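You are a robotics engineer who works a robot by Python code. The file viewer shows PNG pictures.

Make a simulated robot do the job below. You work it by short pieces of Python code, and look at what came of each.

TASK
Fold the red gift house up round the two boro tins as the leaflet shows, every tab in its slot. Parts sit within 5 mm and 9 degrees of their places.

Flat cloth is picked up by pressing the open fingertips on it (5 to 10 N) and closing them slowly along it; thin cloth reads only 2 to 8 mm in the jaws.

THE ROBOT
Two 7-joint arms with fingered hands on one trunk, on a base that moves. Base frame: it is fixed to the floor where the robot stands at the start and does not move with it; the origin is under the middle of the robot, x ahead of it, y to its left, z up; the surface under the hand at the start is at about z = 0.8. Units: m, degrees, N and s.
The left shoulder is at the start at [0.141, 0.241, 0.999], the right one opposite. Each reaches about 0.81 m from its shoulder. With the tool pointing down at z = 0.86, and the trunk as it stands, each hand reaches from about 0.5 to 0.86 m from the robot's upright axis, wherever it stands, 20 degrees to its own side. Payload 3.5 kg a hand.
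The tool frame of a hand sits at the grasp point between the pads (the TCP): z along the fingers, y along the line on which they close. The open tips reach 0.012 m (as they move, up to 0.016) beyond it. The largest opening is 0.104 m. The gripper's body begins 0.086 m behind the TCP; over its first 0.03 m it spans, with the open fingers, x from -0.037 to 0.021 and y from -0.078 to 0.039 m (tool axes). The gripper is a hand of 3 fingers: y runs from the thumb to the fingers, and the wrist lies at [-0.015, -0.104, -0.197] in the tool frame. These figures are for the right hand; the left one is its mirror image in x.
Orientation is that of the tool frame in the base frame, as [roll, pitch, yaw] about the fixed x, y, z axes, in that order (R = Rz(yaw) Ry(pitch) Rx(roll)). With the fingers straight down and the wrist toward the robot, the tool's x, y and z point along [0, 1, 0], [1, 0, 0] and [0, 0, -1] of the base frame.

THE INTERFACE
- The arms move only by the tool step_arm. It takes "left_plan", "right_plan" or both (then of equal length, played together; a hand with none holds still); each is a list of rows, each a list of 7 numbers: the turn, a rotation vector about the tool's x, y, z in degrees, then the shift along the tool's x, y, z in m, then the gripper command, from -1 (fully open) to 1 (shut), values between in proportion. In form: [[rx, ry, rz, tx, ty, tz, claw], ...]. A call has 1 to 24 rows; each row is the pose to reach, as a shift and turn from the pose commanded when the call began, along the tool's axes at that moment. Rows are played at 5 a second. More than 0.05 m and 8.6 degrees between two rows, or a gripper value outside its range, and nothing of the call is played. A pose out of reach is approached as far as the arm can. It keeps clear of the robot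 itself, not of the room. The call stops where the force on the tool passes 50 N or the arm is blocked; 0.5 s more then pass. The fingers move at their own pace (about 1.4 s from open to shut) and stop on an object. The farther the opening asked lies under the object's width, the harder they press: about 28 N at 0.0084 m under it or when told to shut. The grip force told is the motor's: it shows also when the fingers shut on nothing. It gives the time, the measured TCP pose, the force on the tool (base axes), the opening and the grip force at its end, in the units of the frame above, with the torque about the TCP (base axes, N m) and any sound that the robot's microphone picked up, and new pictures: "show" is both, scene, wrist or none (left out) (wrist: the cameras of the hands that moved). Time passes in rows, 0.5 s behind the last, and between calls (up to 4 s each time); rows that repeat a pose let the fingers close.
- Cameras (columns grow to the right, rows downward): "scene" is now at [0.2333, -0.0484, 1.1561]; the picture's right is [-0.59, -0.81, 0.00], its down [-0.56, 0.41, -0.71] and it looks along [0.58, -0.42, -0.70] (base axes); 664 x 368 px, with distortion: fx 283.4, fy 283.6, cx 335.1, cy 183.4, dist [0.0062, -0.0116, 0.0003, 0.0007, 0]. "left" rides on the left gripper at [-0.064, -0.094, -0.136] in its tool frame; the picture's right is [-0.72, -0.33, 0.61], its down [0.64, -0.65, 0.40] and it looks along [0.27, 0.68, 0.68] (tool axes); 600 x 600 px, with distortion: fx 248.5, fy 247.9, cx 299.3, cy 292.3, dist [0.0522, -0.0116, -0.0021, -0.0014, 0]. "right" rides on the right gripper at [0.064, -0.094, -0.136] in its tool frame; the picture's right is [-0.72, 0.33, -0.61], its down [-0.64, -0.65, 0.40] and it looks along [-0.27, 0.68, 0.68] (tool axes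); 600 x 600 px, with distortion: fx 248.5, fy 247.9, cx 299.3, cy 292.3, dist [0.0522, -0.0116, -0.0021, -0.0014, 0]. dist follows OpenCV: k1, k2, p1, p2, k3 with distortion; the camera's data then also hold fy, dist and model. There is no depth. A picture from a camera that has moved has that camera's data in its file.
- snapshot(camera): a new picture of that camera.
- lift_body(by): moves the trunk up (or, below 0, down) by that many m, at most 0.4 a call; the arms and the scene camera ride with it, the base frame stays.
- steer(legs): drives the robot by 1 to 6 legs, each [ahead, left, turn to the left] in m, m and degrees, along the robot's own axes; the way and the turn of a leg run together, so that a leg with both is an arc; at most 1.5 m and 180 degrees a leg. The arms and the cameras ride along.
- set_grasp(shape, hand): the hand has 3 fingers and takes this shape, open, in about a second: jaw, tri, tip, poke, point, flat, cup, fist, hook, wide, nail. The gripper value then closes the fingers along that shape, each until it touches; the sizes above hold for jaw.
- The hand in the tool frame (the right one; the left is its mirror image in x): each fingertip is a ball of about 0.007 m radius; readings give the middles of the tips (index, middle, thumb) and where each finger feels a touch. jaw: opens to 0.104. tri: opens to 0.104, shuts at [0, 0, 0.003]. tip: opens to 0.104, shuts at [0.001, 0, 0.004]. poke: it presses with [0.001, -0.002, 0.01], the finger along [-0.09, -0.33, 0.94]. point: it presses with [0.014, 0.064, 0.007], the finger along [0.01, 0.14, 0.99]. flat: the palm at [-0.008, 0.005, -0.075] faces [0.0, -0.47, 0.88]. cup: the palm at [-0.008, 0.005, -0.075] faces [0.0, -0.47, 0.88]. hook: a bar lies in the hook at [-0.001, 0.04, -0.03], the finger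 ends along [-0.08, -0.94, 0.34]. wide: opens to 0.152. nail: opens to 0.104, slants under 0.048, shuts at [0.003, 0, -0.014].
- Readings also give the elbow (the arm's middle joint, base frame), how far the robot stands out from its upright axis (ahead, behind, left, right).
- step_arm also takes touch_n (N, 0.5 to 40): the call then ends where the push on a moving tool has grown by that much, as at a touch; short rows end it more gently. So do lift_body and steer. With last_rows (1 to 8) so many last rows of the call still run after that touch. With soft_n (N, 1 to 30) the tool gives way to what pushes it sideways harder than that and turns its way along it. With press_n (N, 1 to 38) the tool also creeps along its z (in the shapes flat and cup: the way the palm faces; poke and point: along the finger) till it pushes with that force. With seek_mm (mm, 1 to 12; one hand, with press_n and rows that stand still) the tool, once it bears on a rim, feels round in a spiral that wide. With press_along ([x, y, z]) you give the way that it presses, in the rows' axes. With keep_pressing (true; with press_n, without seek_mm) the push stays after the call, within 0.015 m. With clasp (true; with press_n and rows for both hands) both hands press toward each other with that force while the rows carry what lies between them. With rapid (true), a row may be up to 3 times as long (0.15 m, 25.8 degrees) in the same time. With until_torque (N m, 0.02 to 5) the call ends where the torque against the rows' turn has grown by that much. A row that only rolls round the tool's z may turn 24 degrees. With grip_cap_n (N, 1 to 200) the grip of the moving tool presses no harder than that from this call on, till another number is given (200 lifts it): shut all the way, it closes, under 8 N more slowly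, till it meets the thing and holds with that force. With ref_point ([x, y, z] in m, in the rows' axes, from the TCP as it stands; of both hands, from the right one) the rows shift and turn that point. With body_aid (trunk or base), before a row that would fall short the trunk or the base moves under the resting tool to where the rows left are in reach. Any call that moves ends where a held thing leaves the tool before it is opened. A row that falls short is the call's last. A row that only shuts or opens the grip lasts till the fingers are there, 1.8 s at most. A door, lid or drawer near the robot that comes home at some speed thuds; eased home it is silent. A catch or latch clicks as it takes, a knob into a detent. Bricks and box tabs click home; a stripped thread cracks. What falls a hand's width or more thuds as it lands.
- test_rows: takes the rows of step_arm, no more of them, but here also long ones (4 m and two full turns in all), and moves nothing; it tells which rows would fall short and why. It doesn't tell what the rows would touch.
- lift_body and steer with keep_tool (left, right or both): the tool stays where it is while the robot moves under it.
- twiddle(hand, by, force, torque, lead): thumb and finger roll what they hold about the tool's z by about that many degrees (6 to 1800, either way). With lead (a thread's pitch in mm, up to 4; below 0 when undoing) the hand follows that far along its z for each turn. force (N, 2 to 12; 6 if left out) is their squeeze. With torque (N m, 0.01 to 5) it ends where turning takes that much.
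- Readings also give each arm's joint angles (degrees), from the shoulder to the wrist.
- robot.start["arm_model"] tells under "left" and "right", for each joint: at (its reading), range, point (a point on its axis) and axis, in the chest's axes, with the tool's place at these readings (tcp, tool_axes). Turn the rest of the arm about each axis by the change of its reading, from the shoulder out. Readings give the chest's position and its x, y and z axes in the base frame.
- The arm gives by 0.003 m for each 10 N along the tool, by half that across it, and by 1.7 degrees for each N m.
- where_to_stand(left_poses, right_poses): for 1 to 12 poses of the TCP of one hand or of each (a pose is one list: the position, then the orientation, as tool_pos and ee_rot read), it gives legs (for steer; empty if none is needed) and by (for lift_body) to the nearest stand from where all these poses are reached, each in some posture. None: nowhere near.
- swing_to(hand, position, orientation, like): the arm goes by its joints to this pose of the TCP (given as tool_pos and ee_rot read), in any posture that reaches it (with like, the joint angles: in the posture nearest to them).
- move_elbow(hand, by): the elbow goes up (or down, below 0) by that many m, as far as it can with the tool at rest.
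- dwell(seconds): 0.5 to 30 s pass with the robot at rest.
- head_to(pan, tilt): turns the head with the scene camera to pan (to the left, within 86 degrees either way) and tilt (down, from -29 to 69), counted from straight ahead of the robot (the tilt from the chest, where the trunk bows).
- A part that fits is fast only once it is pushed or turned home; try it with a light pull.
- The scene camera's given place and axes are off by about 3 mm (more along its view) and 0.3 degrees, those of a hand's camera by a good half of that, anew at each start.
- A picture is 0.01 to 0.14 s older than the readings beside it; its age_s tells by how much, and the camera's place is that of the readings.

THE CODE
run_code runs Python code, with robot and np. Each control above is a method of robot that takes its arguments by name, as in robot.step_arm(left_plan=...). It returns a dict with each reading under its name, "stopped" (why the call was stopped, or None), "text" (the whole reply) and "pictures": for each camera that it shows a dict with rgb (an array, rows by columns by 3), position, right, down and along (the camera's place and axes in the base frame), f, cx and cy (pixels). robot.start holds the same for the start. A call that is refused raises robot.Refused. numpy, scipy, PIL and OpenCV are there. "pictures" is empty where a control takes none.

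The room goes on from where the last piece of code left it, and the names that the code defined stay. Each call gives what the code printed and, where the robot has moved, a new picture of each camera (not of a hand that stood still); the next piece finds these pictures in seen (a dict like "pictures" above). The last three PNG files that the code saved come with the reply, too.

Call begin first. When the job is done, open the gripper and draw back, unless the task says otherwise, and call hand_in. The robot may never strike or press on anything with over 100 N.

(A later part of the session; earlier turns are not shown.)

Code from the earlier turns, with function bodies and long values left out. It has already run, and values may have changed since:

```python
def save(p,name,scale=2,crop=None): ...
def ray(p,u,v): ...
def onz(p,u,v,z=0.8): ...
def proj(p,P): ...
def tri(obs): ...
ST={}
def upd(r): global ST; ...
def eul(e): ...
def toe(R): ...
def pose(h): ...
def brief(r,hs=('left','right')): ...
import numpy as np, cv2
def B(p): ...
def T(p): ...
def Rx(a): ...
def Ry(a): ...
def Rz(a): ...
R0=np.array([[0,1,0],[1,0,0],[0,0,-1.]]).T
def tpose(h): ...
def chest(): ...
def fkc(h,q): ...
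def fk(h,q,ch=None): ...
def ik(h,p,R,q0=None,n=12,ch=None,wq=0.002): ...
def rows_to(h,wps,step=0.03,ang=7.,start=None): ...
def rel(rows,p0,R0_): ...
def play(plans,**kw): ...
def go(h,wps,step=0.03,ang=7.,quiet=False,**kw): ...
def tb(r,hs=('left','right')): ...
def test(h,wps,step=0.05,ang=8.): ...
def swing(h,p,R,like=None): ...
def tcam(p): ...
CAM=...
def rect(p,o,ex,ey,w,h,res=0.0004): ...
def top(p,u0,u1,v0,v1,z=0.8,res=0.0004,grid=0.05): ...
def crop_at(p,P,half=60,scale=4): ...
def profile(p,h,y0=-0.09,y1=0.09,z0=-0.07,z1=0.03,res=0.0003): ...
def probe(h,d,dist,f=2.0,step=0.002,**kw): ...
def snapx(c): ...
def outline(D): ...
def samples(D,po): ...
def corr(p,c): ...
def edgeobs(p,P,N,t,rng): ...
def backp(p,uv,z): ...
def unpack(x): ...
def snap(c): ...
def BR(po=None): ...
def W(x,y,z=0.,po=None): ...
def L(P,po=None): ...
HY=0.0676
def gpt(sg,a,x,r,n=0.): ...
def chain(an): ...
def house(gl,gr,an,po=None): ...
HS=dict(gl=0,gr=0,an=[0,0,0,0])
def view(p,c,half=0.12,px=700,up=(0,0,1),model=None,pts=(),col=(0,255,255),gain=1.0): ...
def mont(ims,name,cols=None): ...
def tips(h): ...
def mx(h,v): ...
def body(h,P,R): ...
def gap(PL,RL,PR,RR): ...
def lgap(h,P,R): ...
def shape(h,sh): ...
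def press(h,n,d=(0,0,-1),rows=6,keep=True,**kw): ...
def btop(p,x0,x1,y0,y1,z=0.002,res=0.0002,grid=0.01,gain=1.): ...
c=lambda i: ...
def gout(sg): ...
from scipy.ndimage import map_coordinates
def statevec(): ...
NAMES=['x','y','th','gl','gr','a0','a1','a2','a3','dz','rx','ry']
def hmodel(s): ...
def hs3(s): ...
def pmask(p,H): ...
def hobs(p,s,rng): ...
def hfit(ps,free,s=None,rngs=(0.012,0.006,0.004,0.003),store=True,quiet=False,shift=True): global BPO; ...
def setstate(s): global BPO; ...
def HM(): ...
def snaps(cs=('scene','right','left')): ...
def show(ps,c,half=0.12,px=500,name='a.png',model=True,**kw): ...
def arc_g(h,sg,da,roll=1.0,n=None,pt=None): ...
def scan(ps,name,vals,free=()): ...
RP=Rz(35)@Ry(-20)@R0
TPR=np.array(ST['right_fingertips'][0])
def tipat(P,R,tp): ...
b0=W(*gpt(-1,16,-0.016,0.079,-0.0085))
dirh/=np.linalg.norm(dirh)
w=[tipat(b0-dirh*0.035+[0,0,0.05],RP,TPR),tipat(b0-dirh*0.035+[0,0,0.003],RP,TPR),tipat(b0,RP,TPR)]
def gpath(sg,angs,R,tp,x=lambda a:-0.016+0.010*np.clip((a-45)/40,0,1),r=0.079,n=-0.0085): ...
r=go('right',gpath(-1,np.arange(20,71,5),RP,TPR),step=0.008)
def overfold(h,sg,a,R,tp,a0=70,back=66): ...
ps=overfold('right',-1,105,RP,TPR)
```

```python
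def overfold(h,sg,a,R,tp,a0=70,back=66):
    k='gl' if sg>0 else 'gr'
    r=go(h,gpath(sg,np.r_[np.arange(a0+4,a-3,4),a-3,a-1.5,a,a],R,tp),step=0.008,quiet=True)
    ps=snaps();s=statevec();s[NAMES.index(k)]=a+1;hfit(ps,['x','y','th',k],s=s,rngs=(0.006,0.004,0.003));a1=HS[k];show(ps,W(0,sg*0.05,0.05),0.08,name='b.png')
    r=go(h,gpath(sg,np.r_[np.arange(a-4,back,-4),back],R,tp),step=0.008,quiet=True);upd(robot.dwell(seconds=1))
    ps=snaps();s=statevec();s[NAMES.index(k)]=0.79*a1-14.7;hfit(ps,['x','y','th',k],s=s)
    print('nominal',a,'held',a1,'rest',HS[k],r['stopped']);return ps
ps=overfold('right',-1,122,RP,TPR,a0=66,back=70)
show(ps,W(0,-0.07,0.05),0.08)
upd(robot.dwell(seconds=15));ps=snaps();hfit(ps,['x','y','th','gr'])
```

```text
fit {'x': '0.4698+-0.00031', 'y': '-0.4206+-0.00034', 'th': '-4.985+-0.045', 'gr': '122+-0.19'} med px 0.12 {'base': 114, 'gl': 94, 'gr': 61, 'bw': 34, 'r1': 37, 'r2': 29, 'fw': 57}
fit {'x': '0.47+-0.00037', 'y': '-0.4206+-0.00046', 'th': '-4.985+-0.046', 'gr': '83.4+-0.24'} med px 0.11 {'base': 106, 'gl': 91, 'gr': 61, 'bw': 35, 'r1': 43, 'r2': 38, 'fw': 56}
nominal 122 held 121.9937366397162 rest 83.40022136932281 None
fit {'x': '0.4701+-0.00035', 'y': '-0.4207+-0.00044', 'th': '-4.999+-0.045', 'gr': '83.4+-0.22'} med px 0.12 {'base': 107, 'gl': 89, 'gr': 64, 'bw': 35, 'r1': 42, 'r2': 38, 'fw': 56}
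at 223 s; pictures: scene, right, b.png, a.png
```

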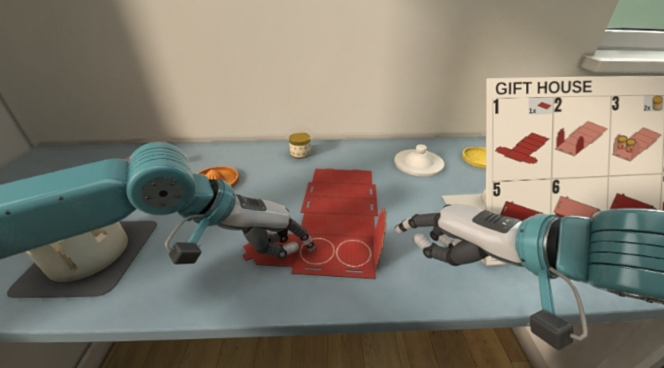

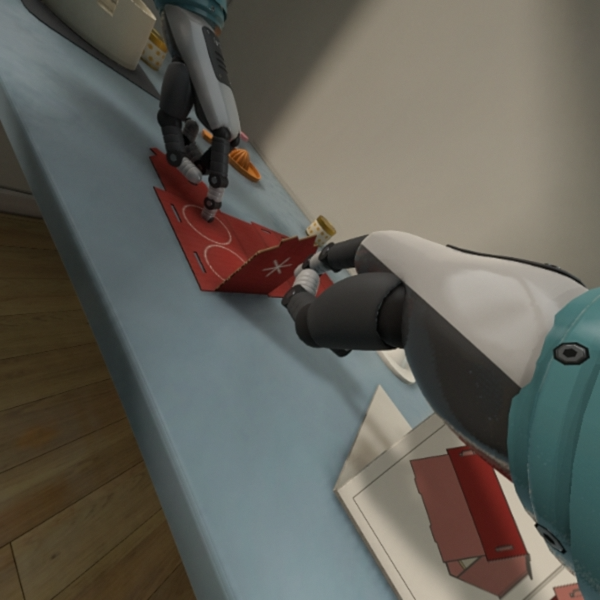

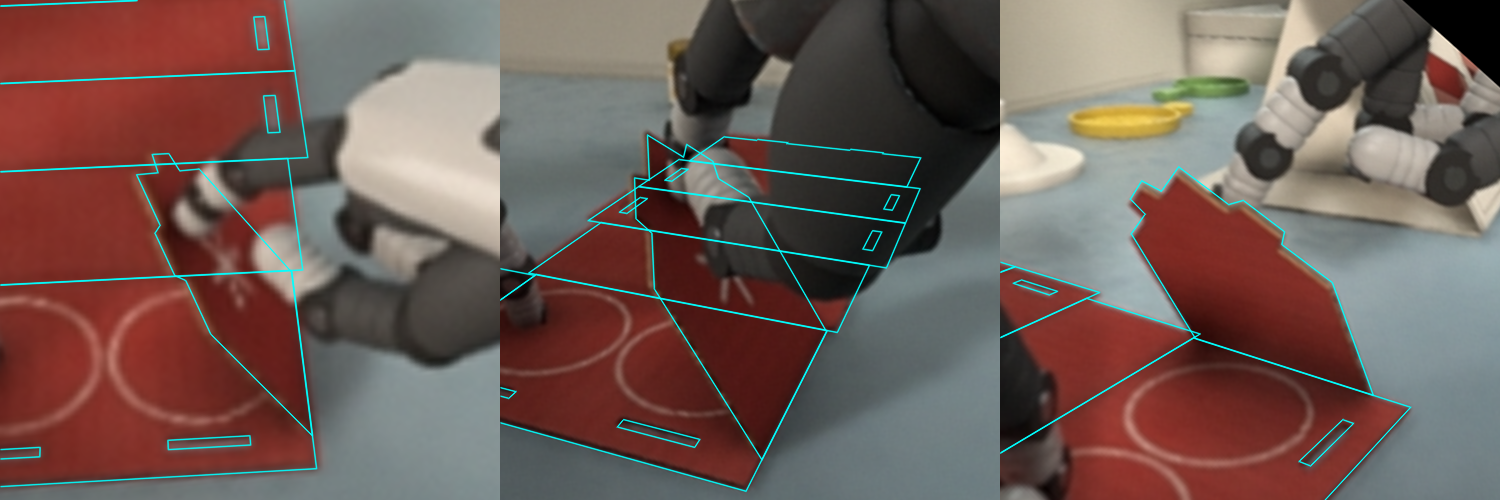

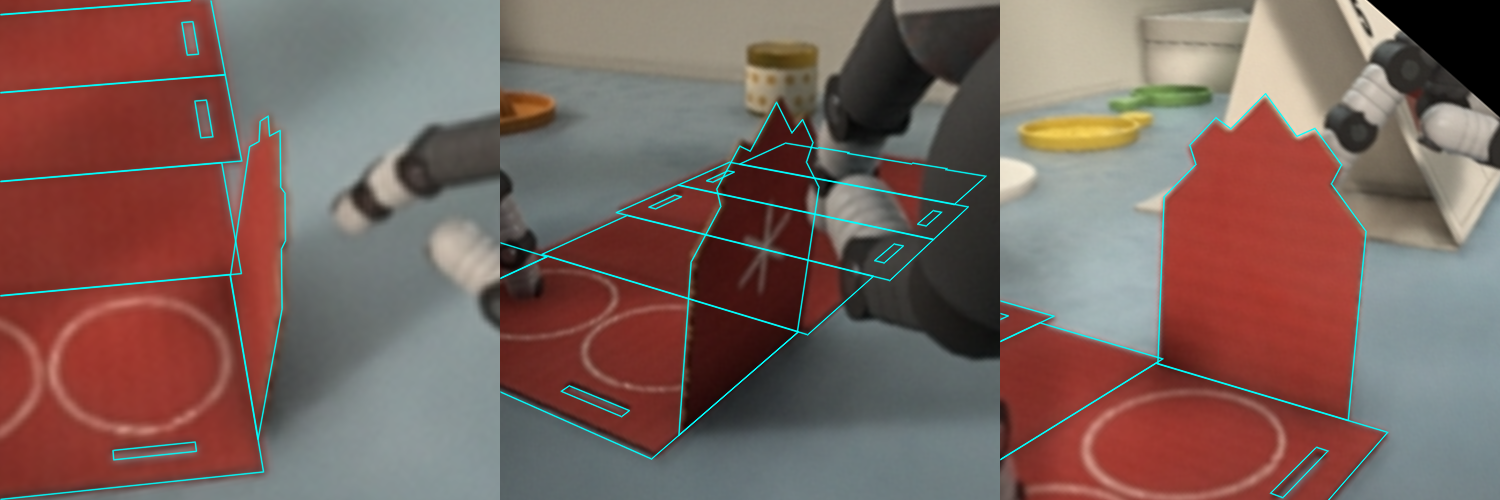

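```python
ps=overfold('right',-1,127.5,RP,TPR,a0=70,back=74)
show(ps,W(0,-0.07,0.05),0.08)
```

```text
fit {'x': '0.4699+-0.00031', 'y': '-0.4208+-0.00049', 'th': '-4.993+-0.046', 'gr': '128.4+-0.17'} med px 0.13 {'base': 115, 'gl': 93, 'gr': 61, 'bw': 37, 'r1': 36, 'r2': 28, 'fw': 56}
fit {'x': '0.4698+-0.00045', 'y': '-0.421+-0.00053', 'th': '-4.974+-0.046', 'gr': '91.75+-0.2'} med px 0.13 {'base': 109, 'gl': 89, 'gr': 67, 'bw': 35, 'r1': 44, 'r2': 29, 'fw': 60}
nominal 127.5 held 128.4074852789359 rest 91.75021653684925 None
at 231 s; pictures: scene, right, b.png, a.png
```

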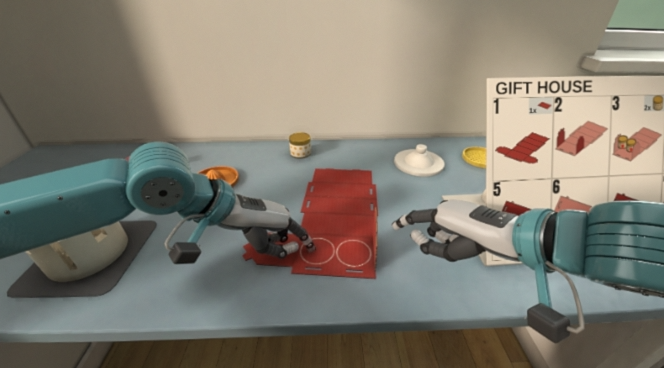

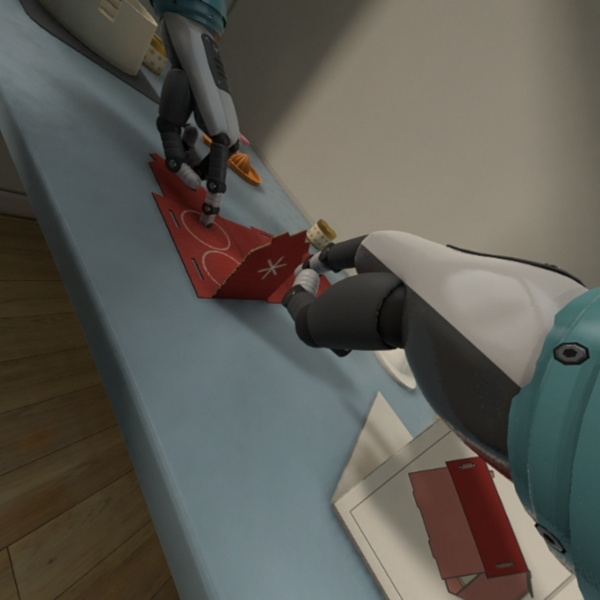

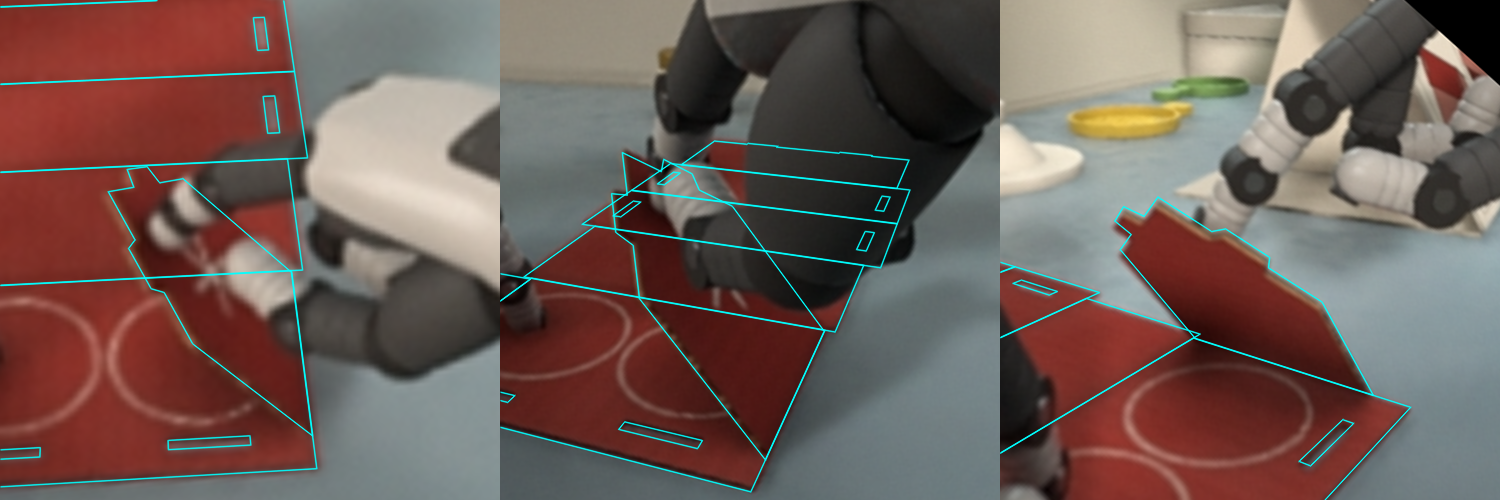

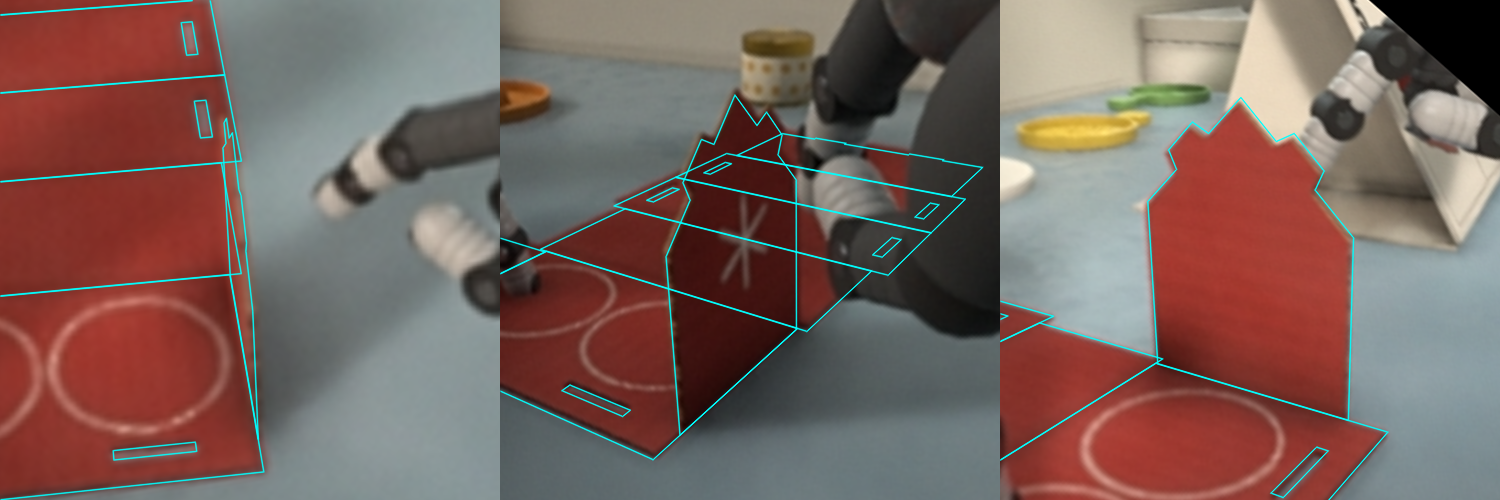

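```python
def campose(h,C,R): return (np.array(C)-R@CAM[h][0],R)
R=BR()@R0
w=campose('right',W(-0.17,-HY,0.16),R);print(L(w[0]),gap(*tpose('left'),*w),lgap('right',*w))
P0,R_=tpose('right')
r=go('right',[(P0+[-0.01,-0.02,0],R_),w])
upd(robot.dwell(seconds=0.5))
def front(p,x,y0,y1,z0=-0.01,z1=0.11,res=0.0002,gain=1.4):
    R=BR();im=rect(p,W(x,y1,z1),-R[:,1],[0,0,-1.],y1-y0-1e-9,z1-z0-1e-9,res).copy()
    im=(255*np.clip(im/255*gain,0,1)**0.85).astype(np.uint8)
    for v in np.arange(np.ceil(y0/0.01)*0.01,y1,0.01): cv2.putText(im,'%d'%round(v*1000),(int((y1-v)/res)-12,12),0,0.35,(255,255,0),1)
    for sg in(1,-1):
        for k in range(0,im.shape[0],12): cv2.circle(im,(int(round((y1-sg*HY)/res)),k),0,(0,255,255),-1)
    return im
p=snap('right');print(L(p['position']))
mont([front(p,-0.0376,-0.11,-0.03,z1=0.14),view(p,W(0,-0.03,0.03),0.09,750,model=HM(),gain=1.4)],'a.png')
```

```text
[-0.076  -0.1316  0.024 ] (0.167, (6, 6)) 0.117
t 233.0 stopped: None
  right p [ 0.3845 -0.5434  0.8224] z [-0. -0. -1.] y [ 1.   -0.09 -0.  ] F [-0.2  0.3  0.7] w 0.0 g 0.0 J [114.0, 39.3, -91.6, 132.6, 57.1, -93.6, 96.9]
  * left_touch: [[-0.0158, 0.0647, 0.0048], -, -]
  * right joints allow a turn about the tool's z of: [120.0, -250.0]
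[-0.1688 -0.0672  0.1584]
at 233 s; pictures: scene, right, left, a.png
```

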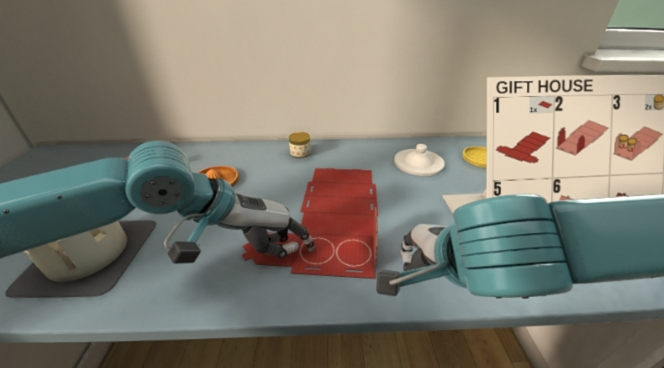

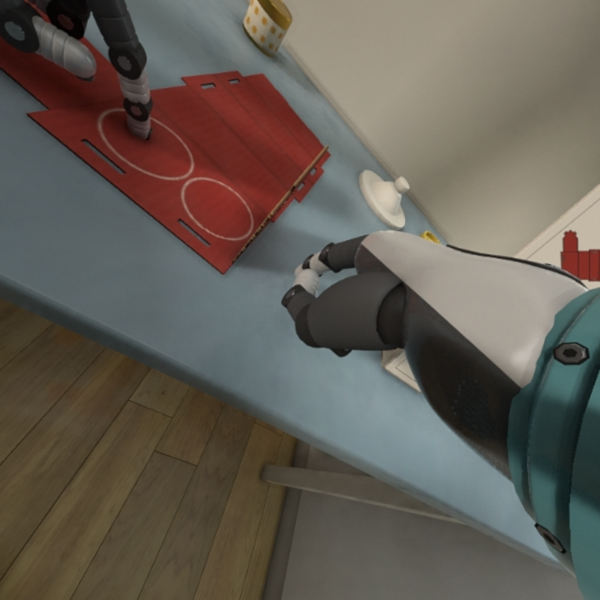

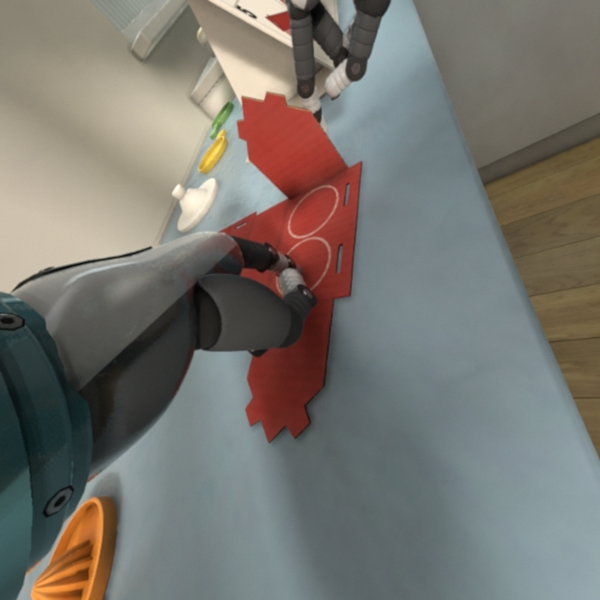

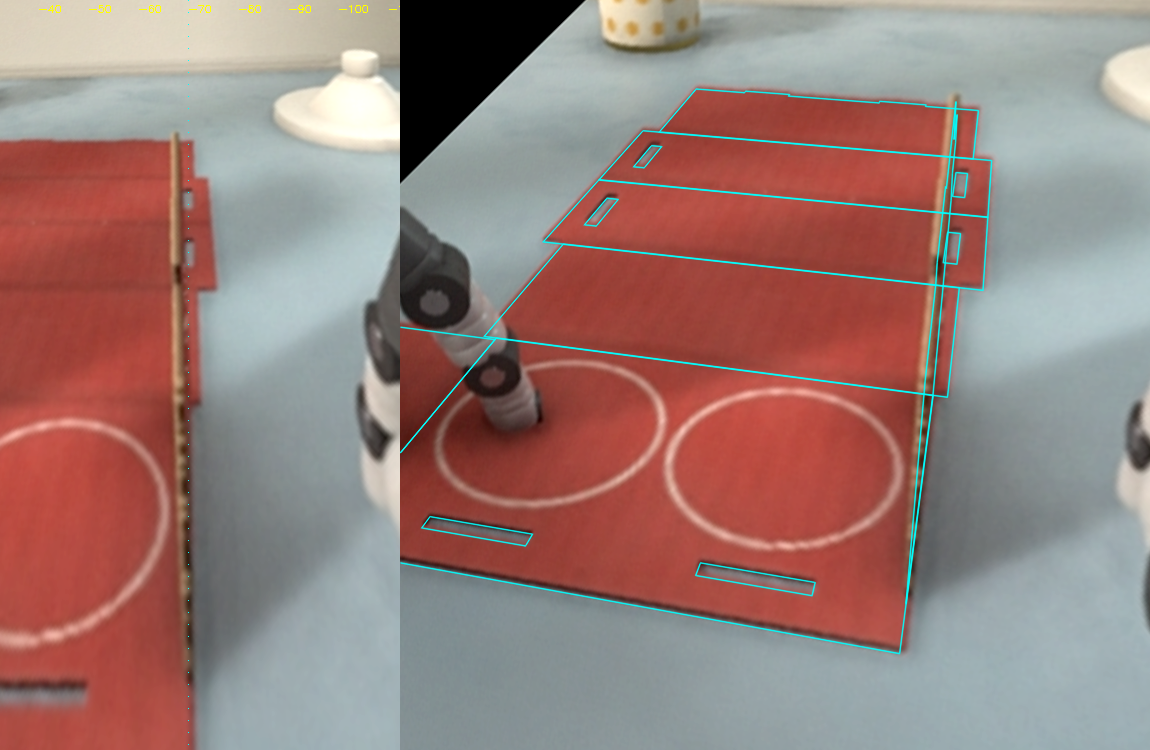

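```python
def edge_on(h,sg,name=None,p=None):
    """tab offset (mm, + = inward) of a gable from an edge-on picture: centre line of the tan edge"""
    p=p or snap(h);out=[]
    ys=np.arange(-0.012,0.012,0.0001);im=p['rgb'].astype(float)
    for (x0,z0),(x1,z1) in(((-0.0365,0.063),(-0.028,0.0715)),((-0.027,0.082),(-0.021,0.088)),((-0.010,0.0895),(-0.002,0.0975))):
        pr=0
        for t in np.linspace(0,1,9):
            P=np.array([W(x0+(x1-x0)*t,sg*(HY-y),z0+(z1-z0)*t) for y in ys]);uv=proj(p,P)
            g=map_coordinates(im[...,1],[uv[:,1],uv[:,0]],order=3);r_=map_coordinates(im[...,0],[uv[:,1],uv[:,0]],order=3);b=map_coordinates(im[...,2],[uv[:,1],uv[:,0]],order=3)
            pr=pr+(g-b)
        pr=pr/9-np.median(pr/9);k=pr.argmax();w=np.where(np.abs(ys-ys[k])<0.002,np.clip(pr-0.4*pr[k],0,None),0);out.append(round(1000*(w*ys).sum()/w.sum(),2))
    return out
print(edge_on('right',-1))
VR=campose('right',W(-0.17,-HY,0.16),BR()@R0)
def backfold(h,sg,a,R,tp,V):
    P0,R_=tpose(h);up=tipat(W(*gpt(sg,90,0.002,0.125,0.018)),R,tp)
    w=[(np.array([P0[0],P0[1],up[0][2]]),R_),up,tipat(W(*gpt(sg,90,0.002,0.083,0.018)),R,tp)]
    r=go(h,w,quiet=True)
    f=lambda A:gpath(sg,A,R,tp,x=lambda a:0.002,r=0.082,n=0.0085)
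    r=go(h,f(np.r_[np.arange(95,a+2,-3),a+1,a,a]),step=0.008,quiet=True)
    k='gl' if sg>0 else 'gr';ps=snaps();s=statevec();s[NAMES.index(k)]=a;s=hfit(ps,['x','y','th',k],s=s,rngs=(0.006,0.004,0.003),store=False);show(ps,W(0,sg*0.07,0.06),0.08,name='b.png',model=False)
    r=go(h,f(np.r_[np.arange(a+3,98,3),98]),step=0.008,quiet=True)
    r=go(h,[up,(np.array([V[0][0],V[0][1],up[0][2]]),V[1]),V],quiet=True);upd(robot.dwell(seconds=0.5))
    p=snap(h);hfit([p],['x','y','th'],rngs=(0.004,0.003),shift=False);print('back to',a,'offset',edge_on(h,sg,p=p));mont([front(p,-0.0376,sg*0.07-0.04,sg*0.07+0.04,z1=0.14)],'a.png')
R=BR()@R0
print(gap(*tpose('left'),*tipat(W(*gpt(-1,90,0.002,0.083,0.018)),R,TPR)))
backfold('right',-1,78,R,TPR,VR)
```

```text
[np.float64(2.46), np.float64(3.13), np.float64(3.37)]
(0.117, (6, 6))
fit {'x': '0.4698+-0.0004', 'y': '-0.4207+-0.0005', 'th': '-5.036+-0.038', 'gr': '77.25+-0.21'} med px 0.11 {'base': 94, 'gl': 78, 'gr': 51, 'bw': 40, 'r1': 48, 'r2': 52, 'fw': 102}
fit {'x': '0.4713+-9e-05', 'y': '-0.4189+-0.00019', 'th': '-5.164+-0.067'} med px 0.31 {'base': 31, 'gl': 10, 'gr': 3, 'bw': 9, 'r1': 11, 'r2': 18, 'fw': 51}
back to 78 offset [np.float64(-11.03), np.float64(-11.14), np.float64(5.16)]
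at 242 s; pictures: scene, b.png, a.png
```

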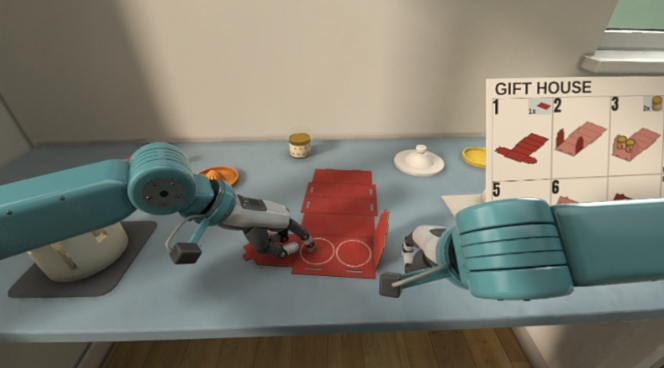

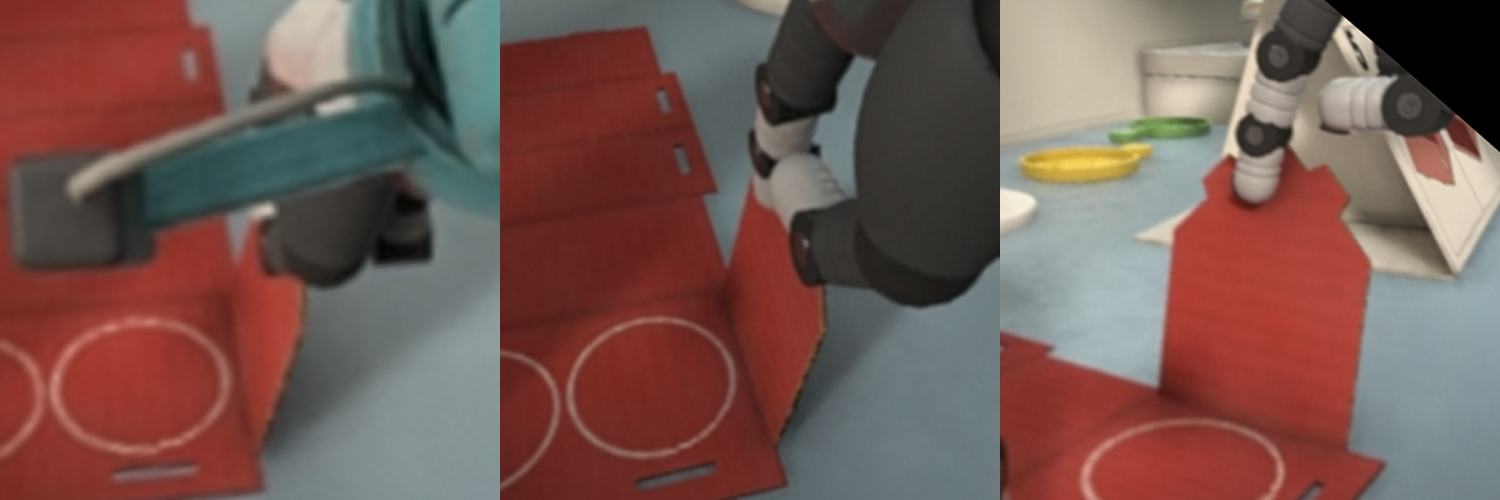

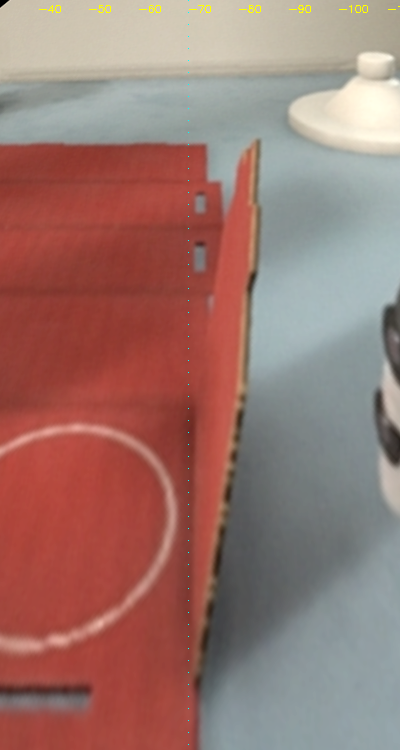

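```python
ps=snaps();s_=statevec();s_[4]=83;hfit(ps,['x','y','th','gr'],s=s_)
LOG=[('in',48,23.3),('in',105.8,69.1),('in',122,83.4),('in',128.4,92),('out',77.25,HS['gr'])]
w=gpath(-1,[70],RP,TPR)
P0,R_=tpose('right')
r=go('right',[(P0+[0,-0.02,0.03],R_),(w[0][0]+[-0.01,-0.015,0],RP),w[0]],quiet=True)
def overfold(h,sg,a,R,tp,a0=70,back=70,guess=None):
    k='gl' if sg>0 else 'gr';old=HS[k]
    r=go(h,gpath(sg,np.r_[np.arange(a0+4,a-3,4),a-3,a-1.5,a,a],R,tp),step=0.008,quiet=True)
    ps=snaps();s=statevec();s[NAMES.index(k)]=a+1;hfit(ps,['x','y','th',k],s=s,rngs=(0.006,0.004,0.003),quiet=True);a1=HS[k]
    r=go(h,gpath(sg,np.r_[np.arange(a-4,back,-4),back],R,tp),step=0.008,quiet=True);upd(robot.dwell(seconds=0.5))
    ps=snaps();s=statevec();s[NAMES.index(k)]=guess or max(old,0.88*a1-23);hfit(ps,['x','y','th',k],s=s,quiet=True)
    print('nominal',a,'held %.1f'%a1,'rest %.1f'%HS[k],r['stopped']);LOG.append(('in',round(a1,1),round(HS[k],1)));return ps
for a in(90,98):
    ps=overfold('right',-1,a,RP,TPR)
show(ps,W(0,-0.07,0.05),0.08)
```

```text
fit {'x': '0.4701+-0.00034', 'y': '-0.4204+-0.00043', 'th': '-5.013+-0.035', 'gr': '80.91+-0.12'} med px 0.11 {'base': 93, 'gl': 76, 'gr': 67, 'bw': 30, 'r1': 44, 'r2': 48, 'fw': 102}
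nominal 90 held 91.3 rest 91.1 None
nominal 98 held 98.2 rest 91.7 None
at 254 s; pictures: scene, right, a.png
```

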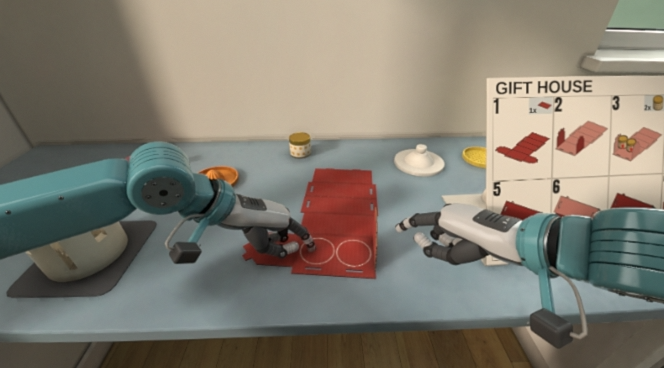

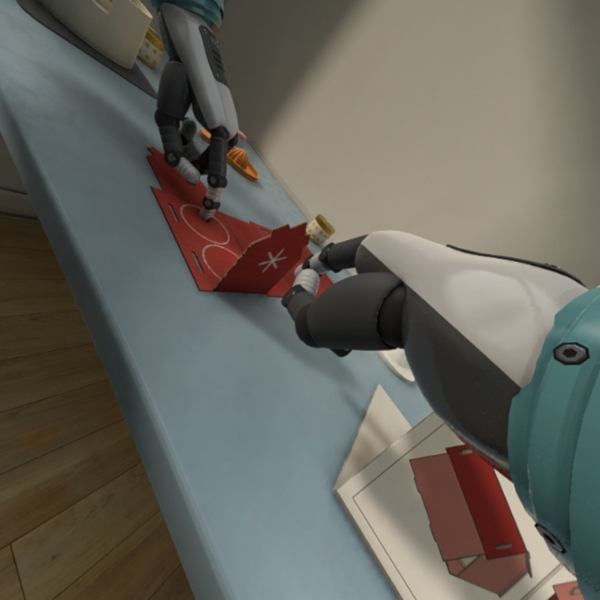

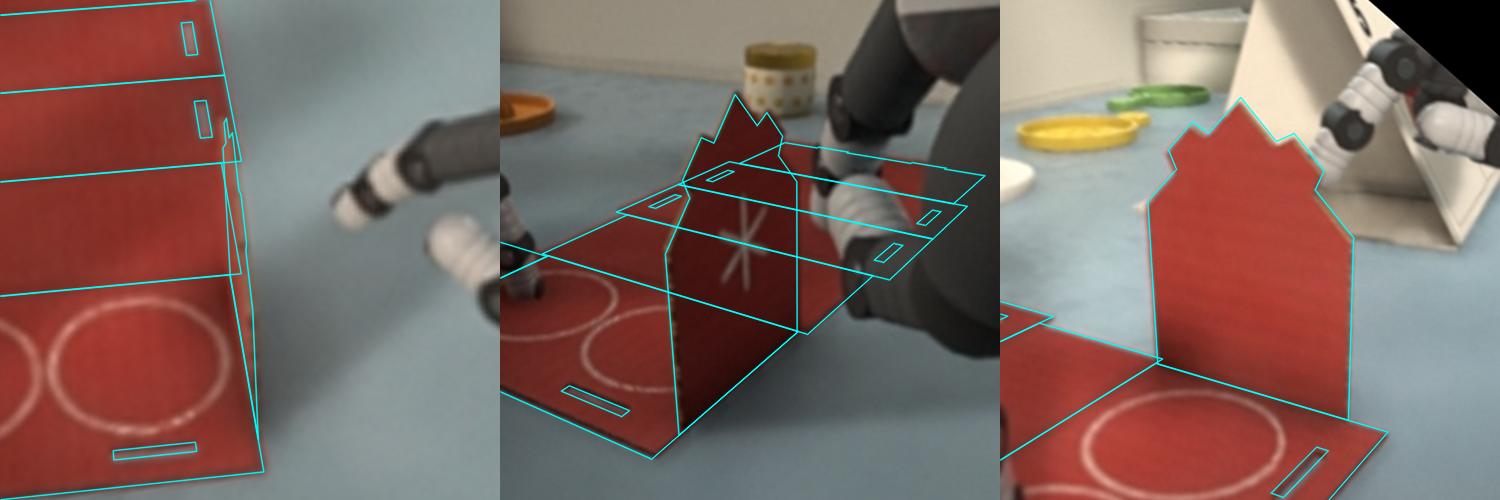

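```python
P,R=tpose('left')
r=go('left',[(P+[0,0,0.02],R),(P+[0,0.03,0.08],R),(W(-0.01,0.17,0.08),BR()@R0)])
shape('left','nail');r=go('left',[(None,None,0.1)],grip_cap_n=200)
RH=BR()@Rz(30)@R0
P0,R_=tpose('right')
tg=W(-0.036,-0.012,0.021)
w=[(P0+[-0.04,-0.01,0.0],R_),tipat(W(-0.085,-0.08,0.06),RH,TPR),tipat(tg+[-0.01,0,0.03],RH,TPR),tipat(tg,RH,TPR)]
r=go('right',w)
r=probe('right',[0,0,-1],0.02,2.5)
r=press('right',11)
print(L(tips('right')[0]))
ps=snaps();hfit(ps,['x','y','th','gr'],rngs=(0.005,0.003))
show(ps,W(0,0.04,0.03),0.15)
```

```text
t 256.6 stopped: None
  left p [ 0.4747 -0.2505  0.8749] z [-0.01  0.03 -1.  ] y [ 1.   -0.09 -0.02] F [ 0.9 -0.2  0.3] w 0.0 g 0.0 J [118.2, 45.7, -88.2, 113.7, 66.0, -80.2, 64.8]
  * left joints allow a turn about the tool's z of: [150.0, -150.0]
t 259.0 stopped: None
  left p [ 0.4746 -0.2507  0.8746] z [-0.01  0.03 -1.  ] y [ 1.   -0.08 -0.02] F [ 1.  -0.2 -0.8] w 0.0471 g 0.1 J [118.2, 45.6, -88.2, 113.7, 65.8, -80.5, 65.2]
  * left joints allow a turn about the tool's z of: [150.0, -150.0]
t 260.3 stopped: None
  right p [ 0.3744 -0.5764  0.8525] z [ 0.28  0.2  -0.94] y [0.78 0.53 0.34] F [-0.2 -0.1 -0.4] w 0.0 g 0.1 J [108.2, 72.5, -90.9, 143.9, 45.6, -46.7, 54.4]
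  * right hand out of reach, approached as far as the arm can: row 2 (row 2: joint 4 at its end (1 is at the shoulder); short by 0.004 m and 0.0 degrees)
  * right joints allow a turn about the tool's z of: [0.0, -230.0]
t 262.9 stopped: None
  right p [ 0.374  -0.5758  0.8314] z [ 0.28  0.2  -0.94] y [0.77 0.53 0.34] F [ 0.9 -0.8  0.4] w 0.0 g 0.2 J [104.1, 72.2, -92.0, 143.7, 39.5, -45.5, 56.4]
  * right joints allow a turn about the tool's z of: [0.0, -20.0]
t 264.5 stopped: None
  right p [ 0.3727 -0.5758  0.802 ] z [ 0.28  0.2  -0.94] y [0.78 0.53 0.34] F [-0.4  0.2 -0.2] w 0.0 g 0.1 J [98.5, 71.7, -93.2, 142.6, 31.4, -43.6, 59.0]
  * right joints allow a turn about the tool's z of: [0.0, -20.0]
[-0.0467 -0.1143  0.0234]
fit {'x': '0.4681+-0.00039', 'y': '-0.4179+-0.00038', 'th': '-5.593+-0.036', 'gr': '91.47+-0.24'} med px 0.11 {'base': 93, 'gl': 133, 'gr': 44, 'bw': 54, 'r1': 66, 'r2': 48, 'fw': 106}
at 265 s; pictures: scene, right, left, a.png
```

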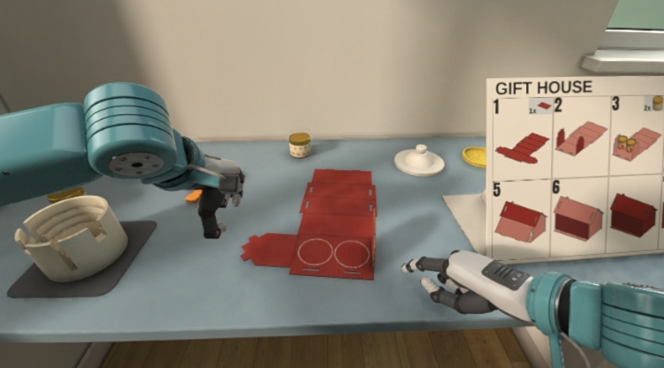

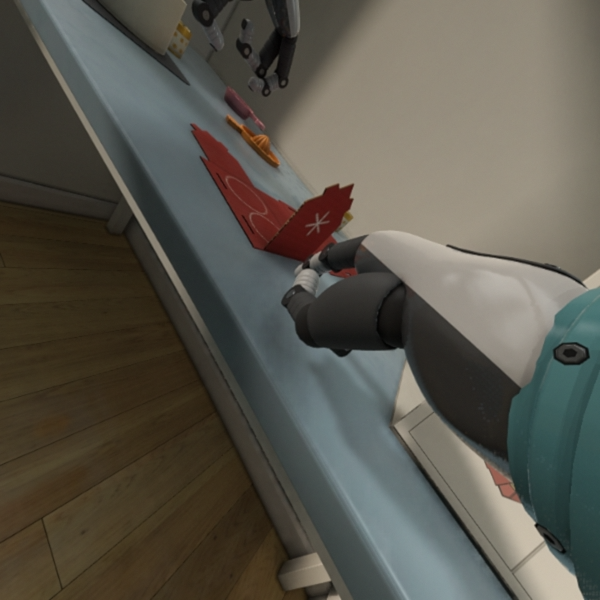

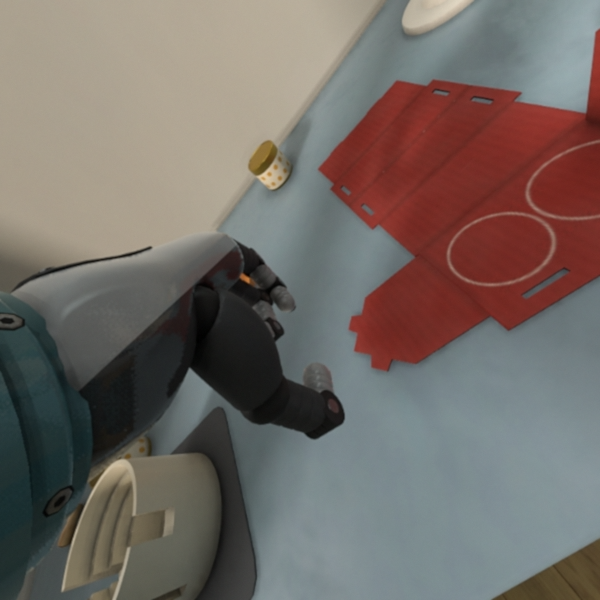

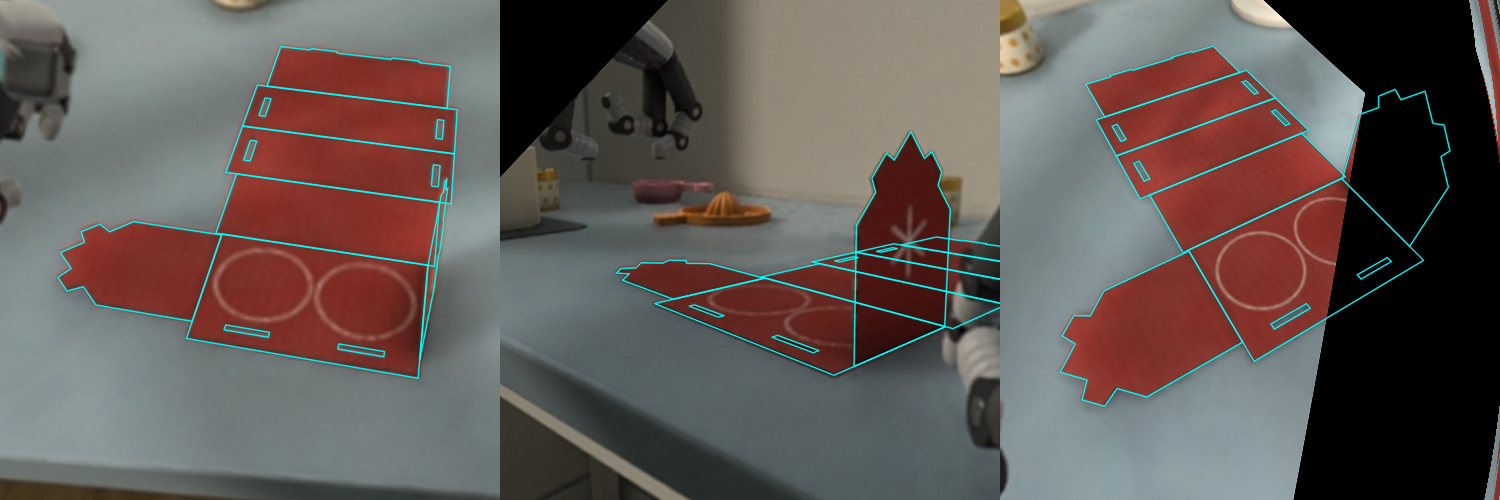

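```python
class Short(Exception): pass
def go(h,wps,step=0.03,ang=7.,quiet=False,strict=True,**kw):
    rows=rows_to(h,wps,step,ang)
    if strict:
        rr=rows if len(rows)<=24 else [rows[int(round(i))] for i in np.linspace(0,len(rows)-1,24)]
        t=robot.test_rows(**{h+'_plan':rel(rr,*tpose(h))})['text']
        if 'fall short' in t: raise Short('not moved: '+t)
    r=play({h:rows},**kw)
    bad='out of reach' in r['text'] or (r['stopped'] and not any(k in kw for k in('touch_n',)))
    if not quiet or bad: tb(r,[h])
    if bad and strict: raise Short('move fell short or stopped')
    return r
RH=BR()@Rz(30)@R0
P0,R_=tpose('right')
tg=W(-0.036,-0.012,0.021)
w=[(P0+[0.0,0,0.03],R_),tipat(W(-0.062,-0.10,0.05),Rz(25)@Ry(-5)@R0,TPR),tipat(W(-0.062,-0.02,0.05),RH,TPR),tipat(tg+[0,0,0.02],RH,TPR),tipat(tg,RH,TPR)]
r=go('right',w)
r=probe('right',[0,0,-1],0.02,2.5)
assert r['stopped']
r=press('right',11)
print(L(tips('right')[0]))
ps=snaps();hfit(ps,['x','y','th','gr'],rngs=(0.005,0.003))
show(ps,W(0,0.04,0.03),0.15)
```

```text
Traceback (most recent call last):
  File "code41", line 17, in <module>
    r=go('right',w)
  File "code41", line 7, in go
    if 'fall short' in t: raise Short('not moved: '+t)
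                          ^^^^^^^^^^^^^^^^^^^^^^^^^^^^
Short: not moved: right hand would fall short: row 2, 3 (row 2: joint 4 at its end (1 is at the shoulder); short by 0.009 m and 3.0 degrees; another posture of the arm reaches the last pose; with body_aid the robot looks for a place from which the rows are in reach)
right fingertips at the last pose, as now bent (base frame): [[0.308, -0.523, 0.822], [0.243, -0.559, 0.88], [0.275, -0.526, 0.849]]
at 265 s; pictures: scene
```

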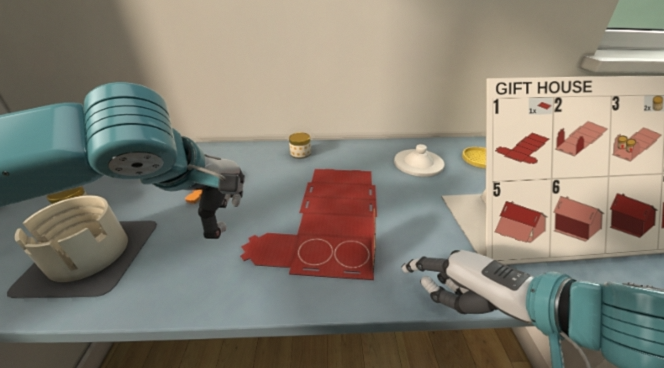

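```python
P0,R_=tpose('right')
w=[(P0+[0.025,-0.005,0.03],R_),tipat(W(-0.02,-0.125,0.13),RH,TPR),tipat(W(-0.036,-0.012,0.13),RH,TPR),tipat(tg,RH,TPR)]
r=go('right',w)
r=probe('right',[0,0,-1],0.02,2.5)
assert r['stopped']
r=press('right',11)
print(L(tips('right')[0]))
ps=snaps();hfit(ps,['x','y','th','gr'],rngs=(0.005,0.003))
show(ps,W(0,0.04,0.03),0.15)
```

```text
t 267.8 stopped: None
  right p [ 0.3793 -0.4659  0.8234] z [ 0. -0. -1.] y [0.91 0.42 0.  ] F [0.6 0.2 0. ] w 0.0 g 0.1 J [117.1, 33.4, -95.6, 127.7, 58.6, -73.1, 75.2]
  * right joints allow a turn about the tool's z of: [100.0, -220.0]
t 270.3 stopped: stopped in row 10 (right hand): the force on the tool changed by as much as was asked; the commanded pose now lies on the row's line, as far along as the tool got
  right p [ 0.3804 -0.4639  0.8064] z [ 0.01  0.   -1.  ] y [0.91 0.42 0.01] F [-0.4 -0.2  1.1] w 0.0958 g 0.0 J [114.9, 33.3, -96.7, 127.8, 55.2, -72.6, 76.1]
  * right_touch: [[0.0136, 0.0627, 0.0048], -, -]
  * right joints allow a turn about the tool's z of: [110.0, -220.0]
  * stopped in row 10 (right hand): the force on the tool changed by as much as was asked; the commanded pose now lies on the row's line, as far along as the tool got
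t 271.9 stopped: None
  right p [ 0.3808 -0.4637  0.804 ] z [ 0.02  0.01 -1.  ] y [0.91 0.42 0.03] F [-2.9 -2.3 10.8] w 0.0958 g 0.2 J [114.0, 33.6, -96.9, 128.5, 52.9, -72.5, 77.4]
  * right_touch: [[0.0141, 0.0664, 0.0051], -, -]
  * right joints allow a turn about the tool's z of: [110.0, -220.0]
[-0.0341 -0.0107  0.0054]
fit {'x': '0.4683+-0.0006', 'y': '-0.4173+-0.00037', 'th': '-5.586+-0.034', 'gr': '91.59+-0.22'} med px 0.11 {'base': 48, 'gl': 140, 'gr': 18, 'bw': 47, 'r1': 57, 'r2': 60, 'fw': 122}
at 272 s; pictures: scene, right, a.png
```

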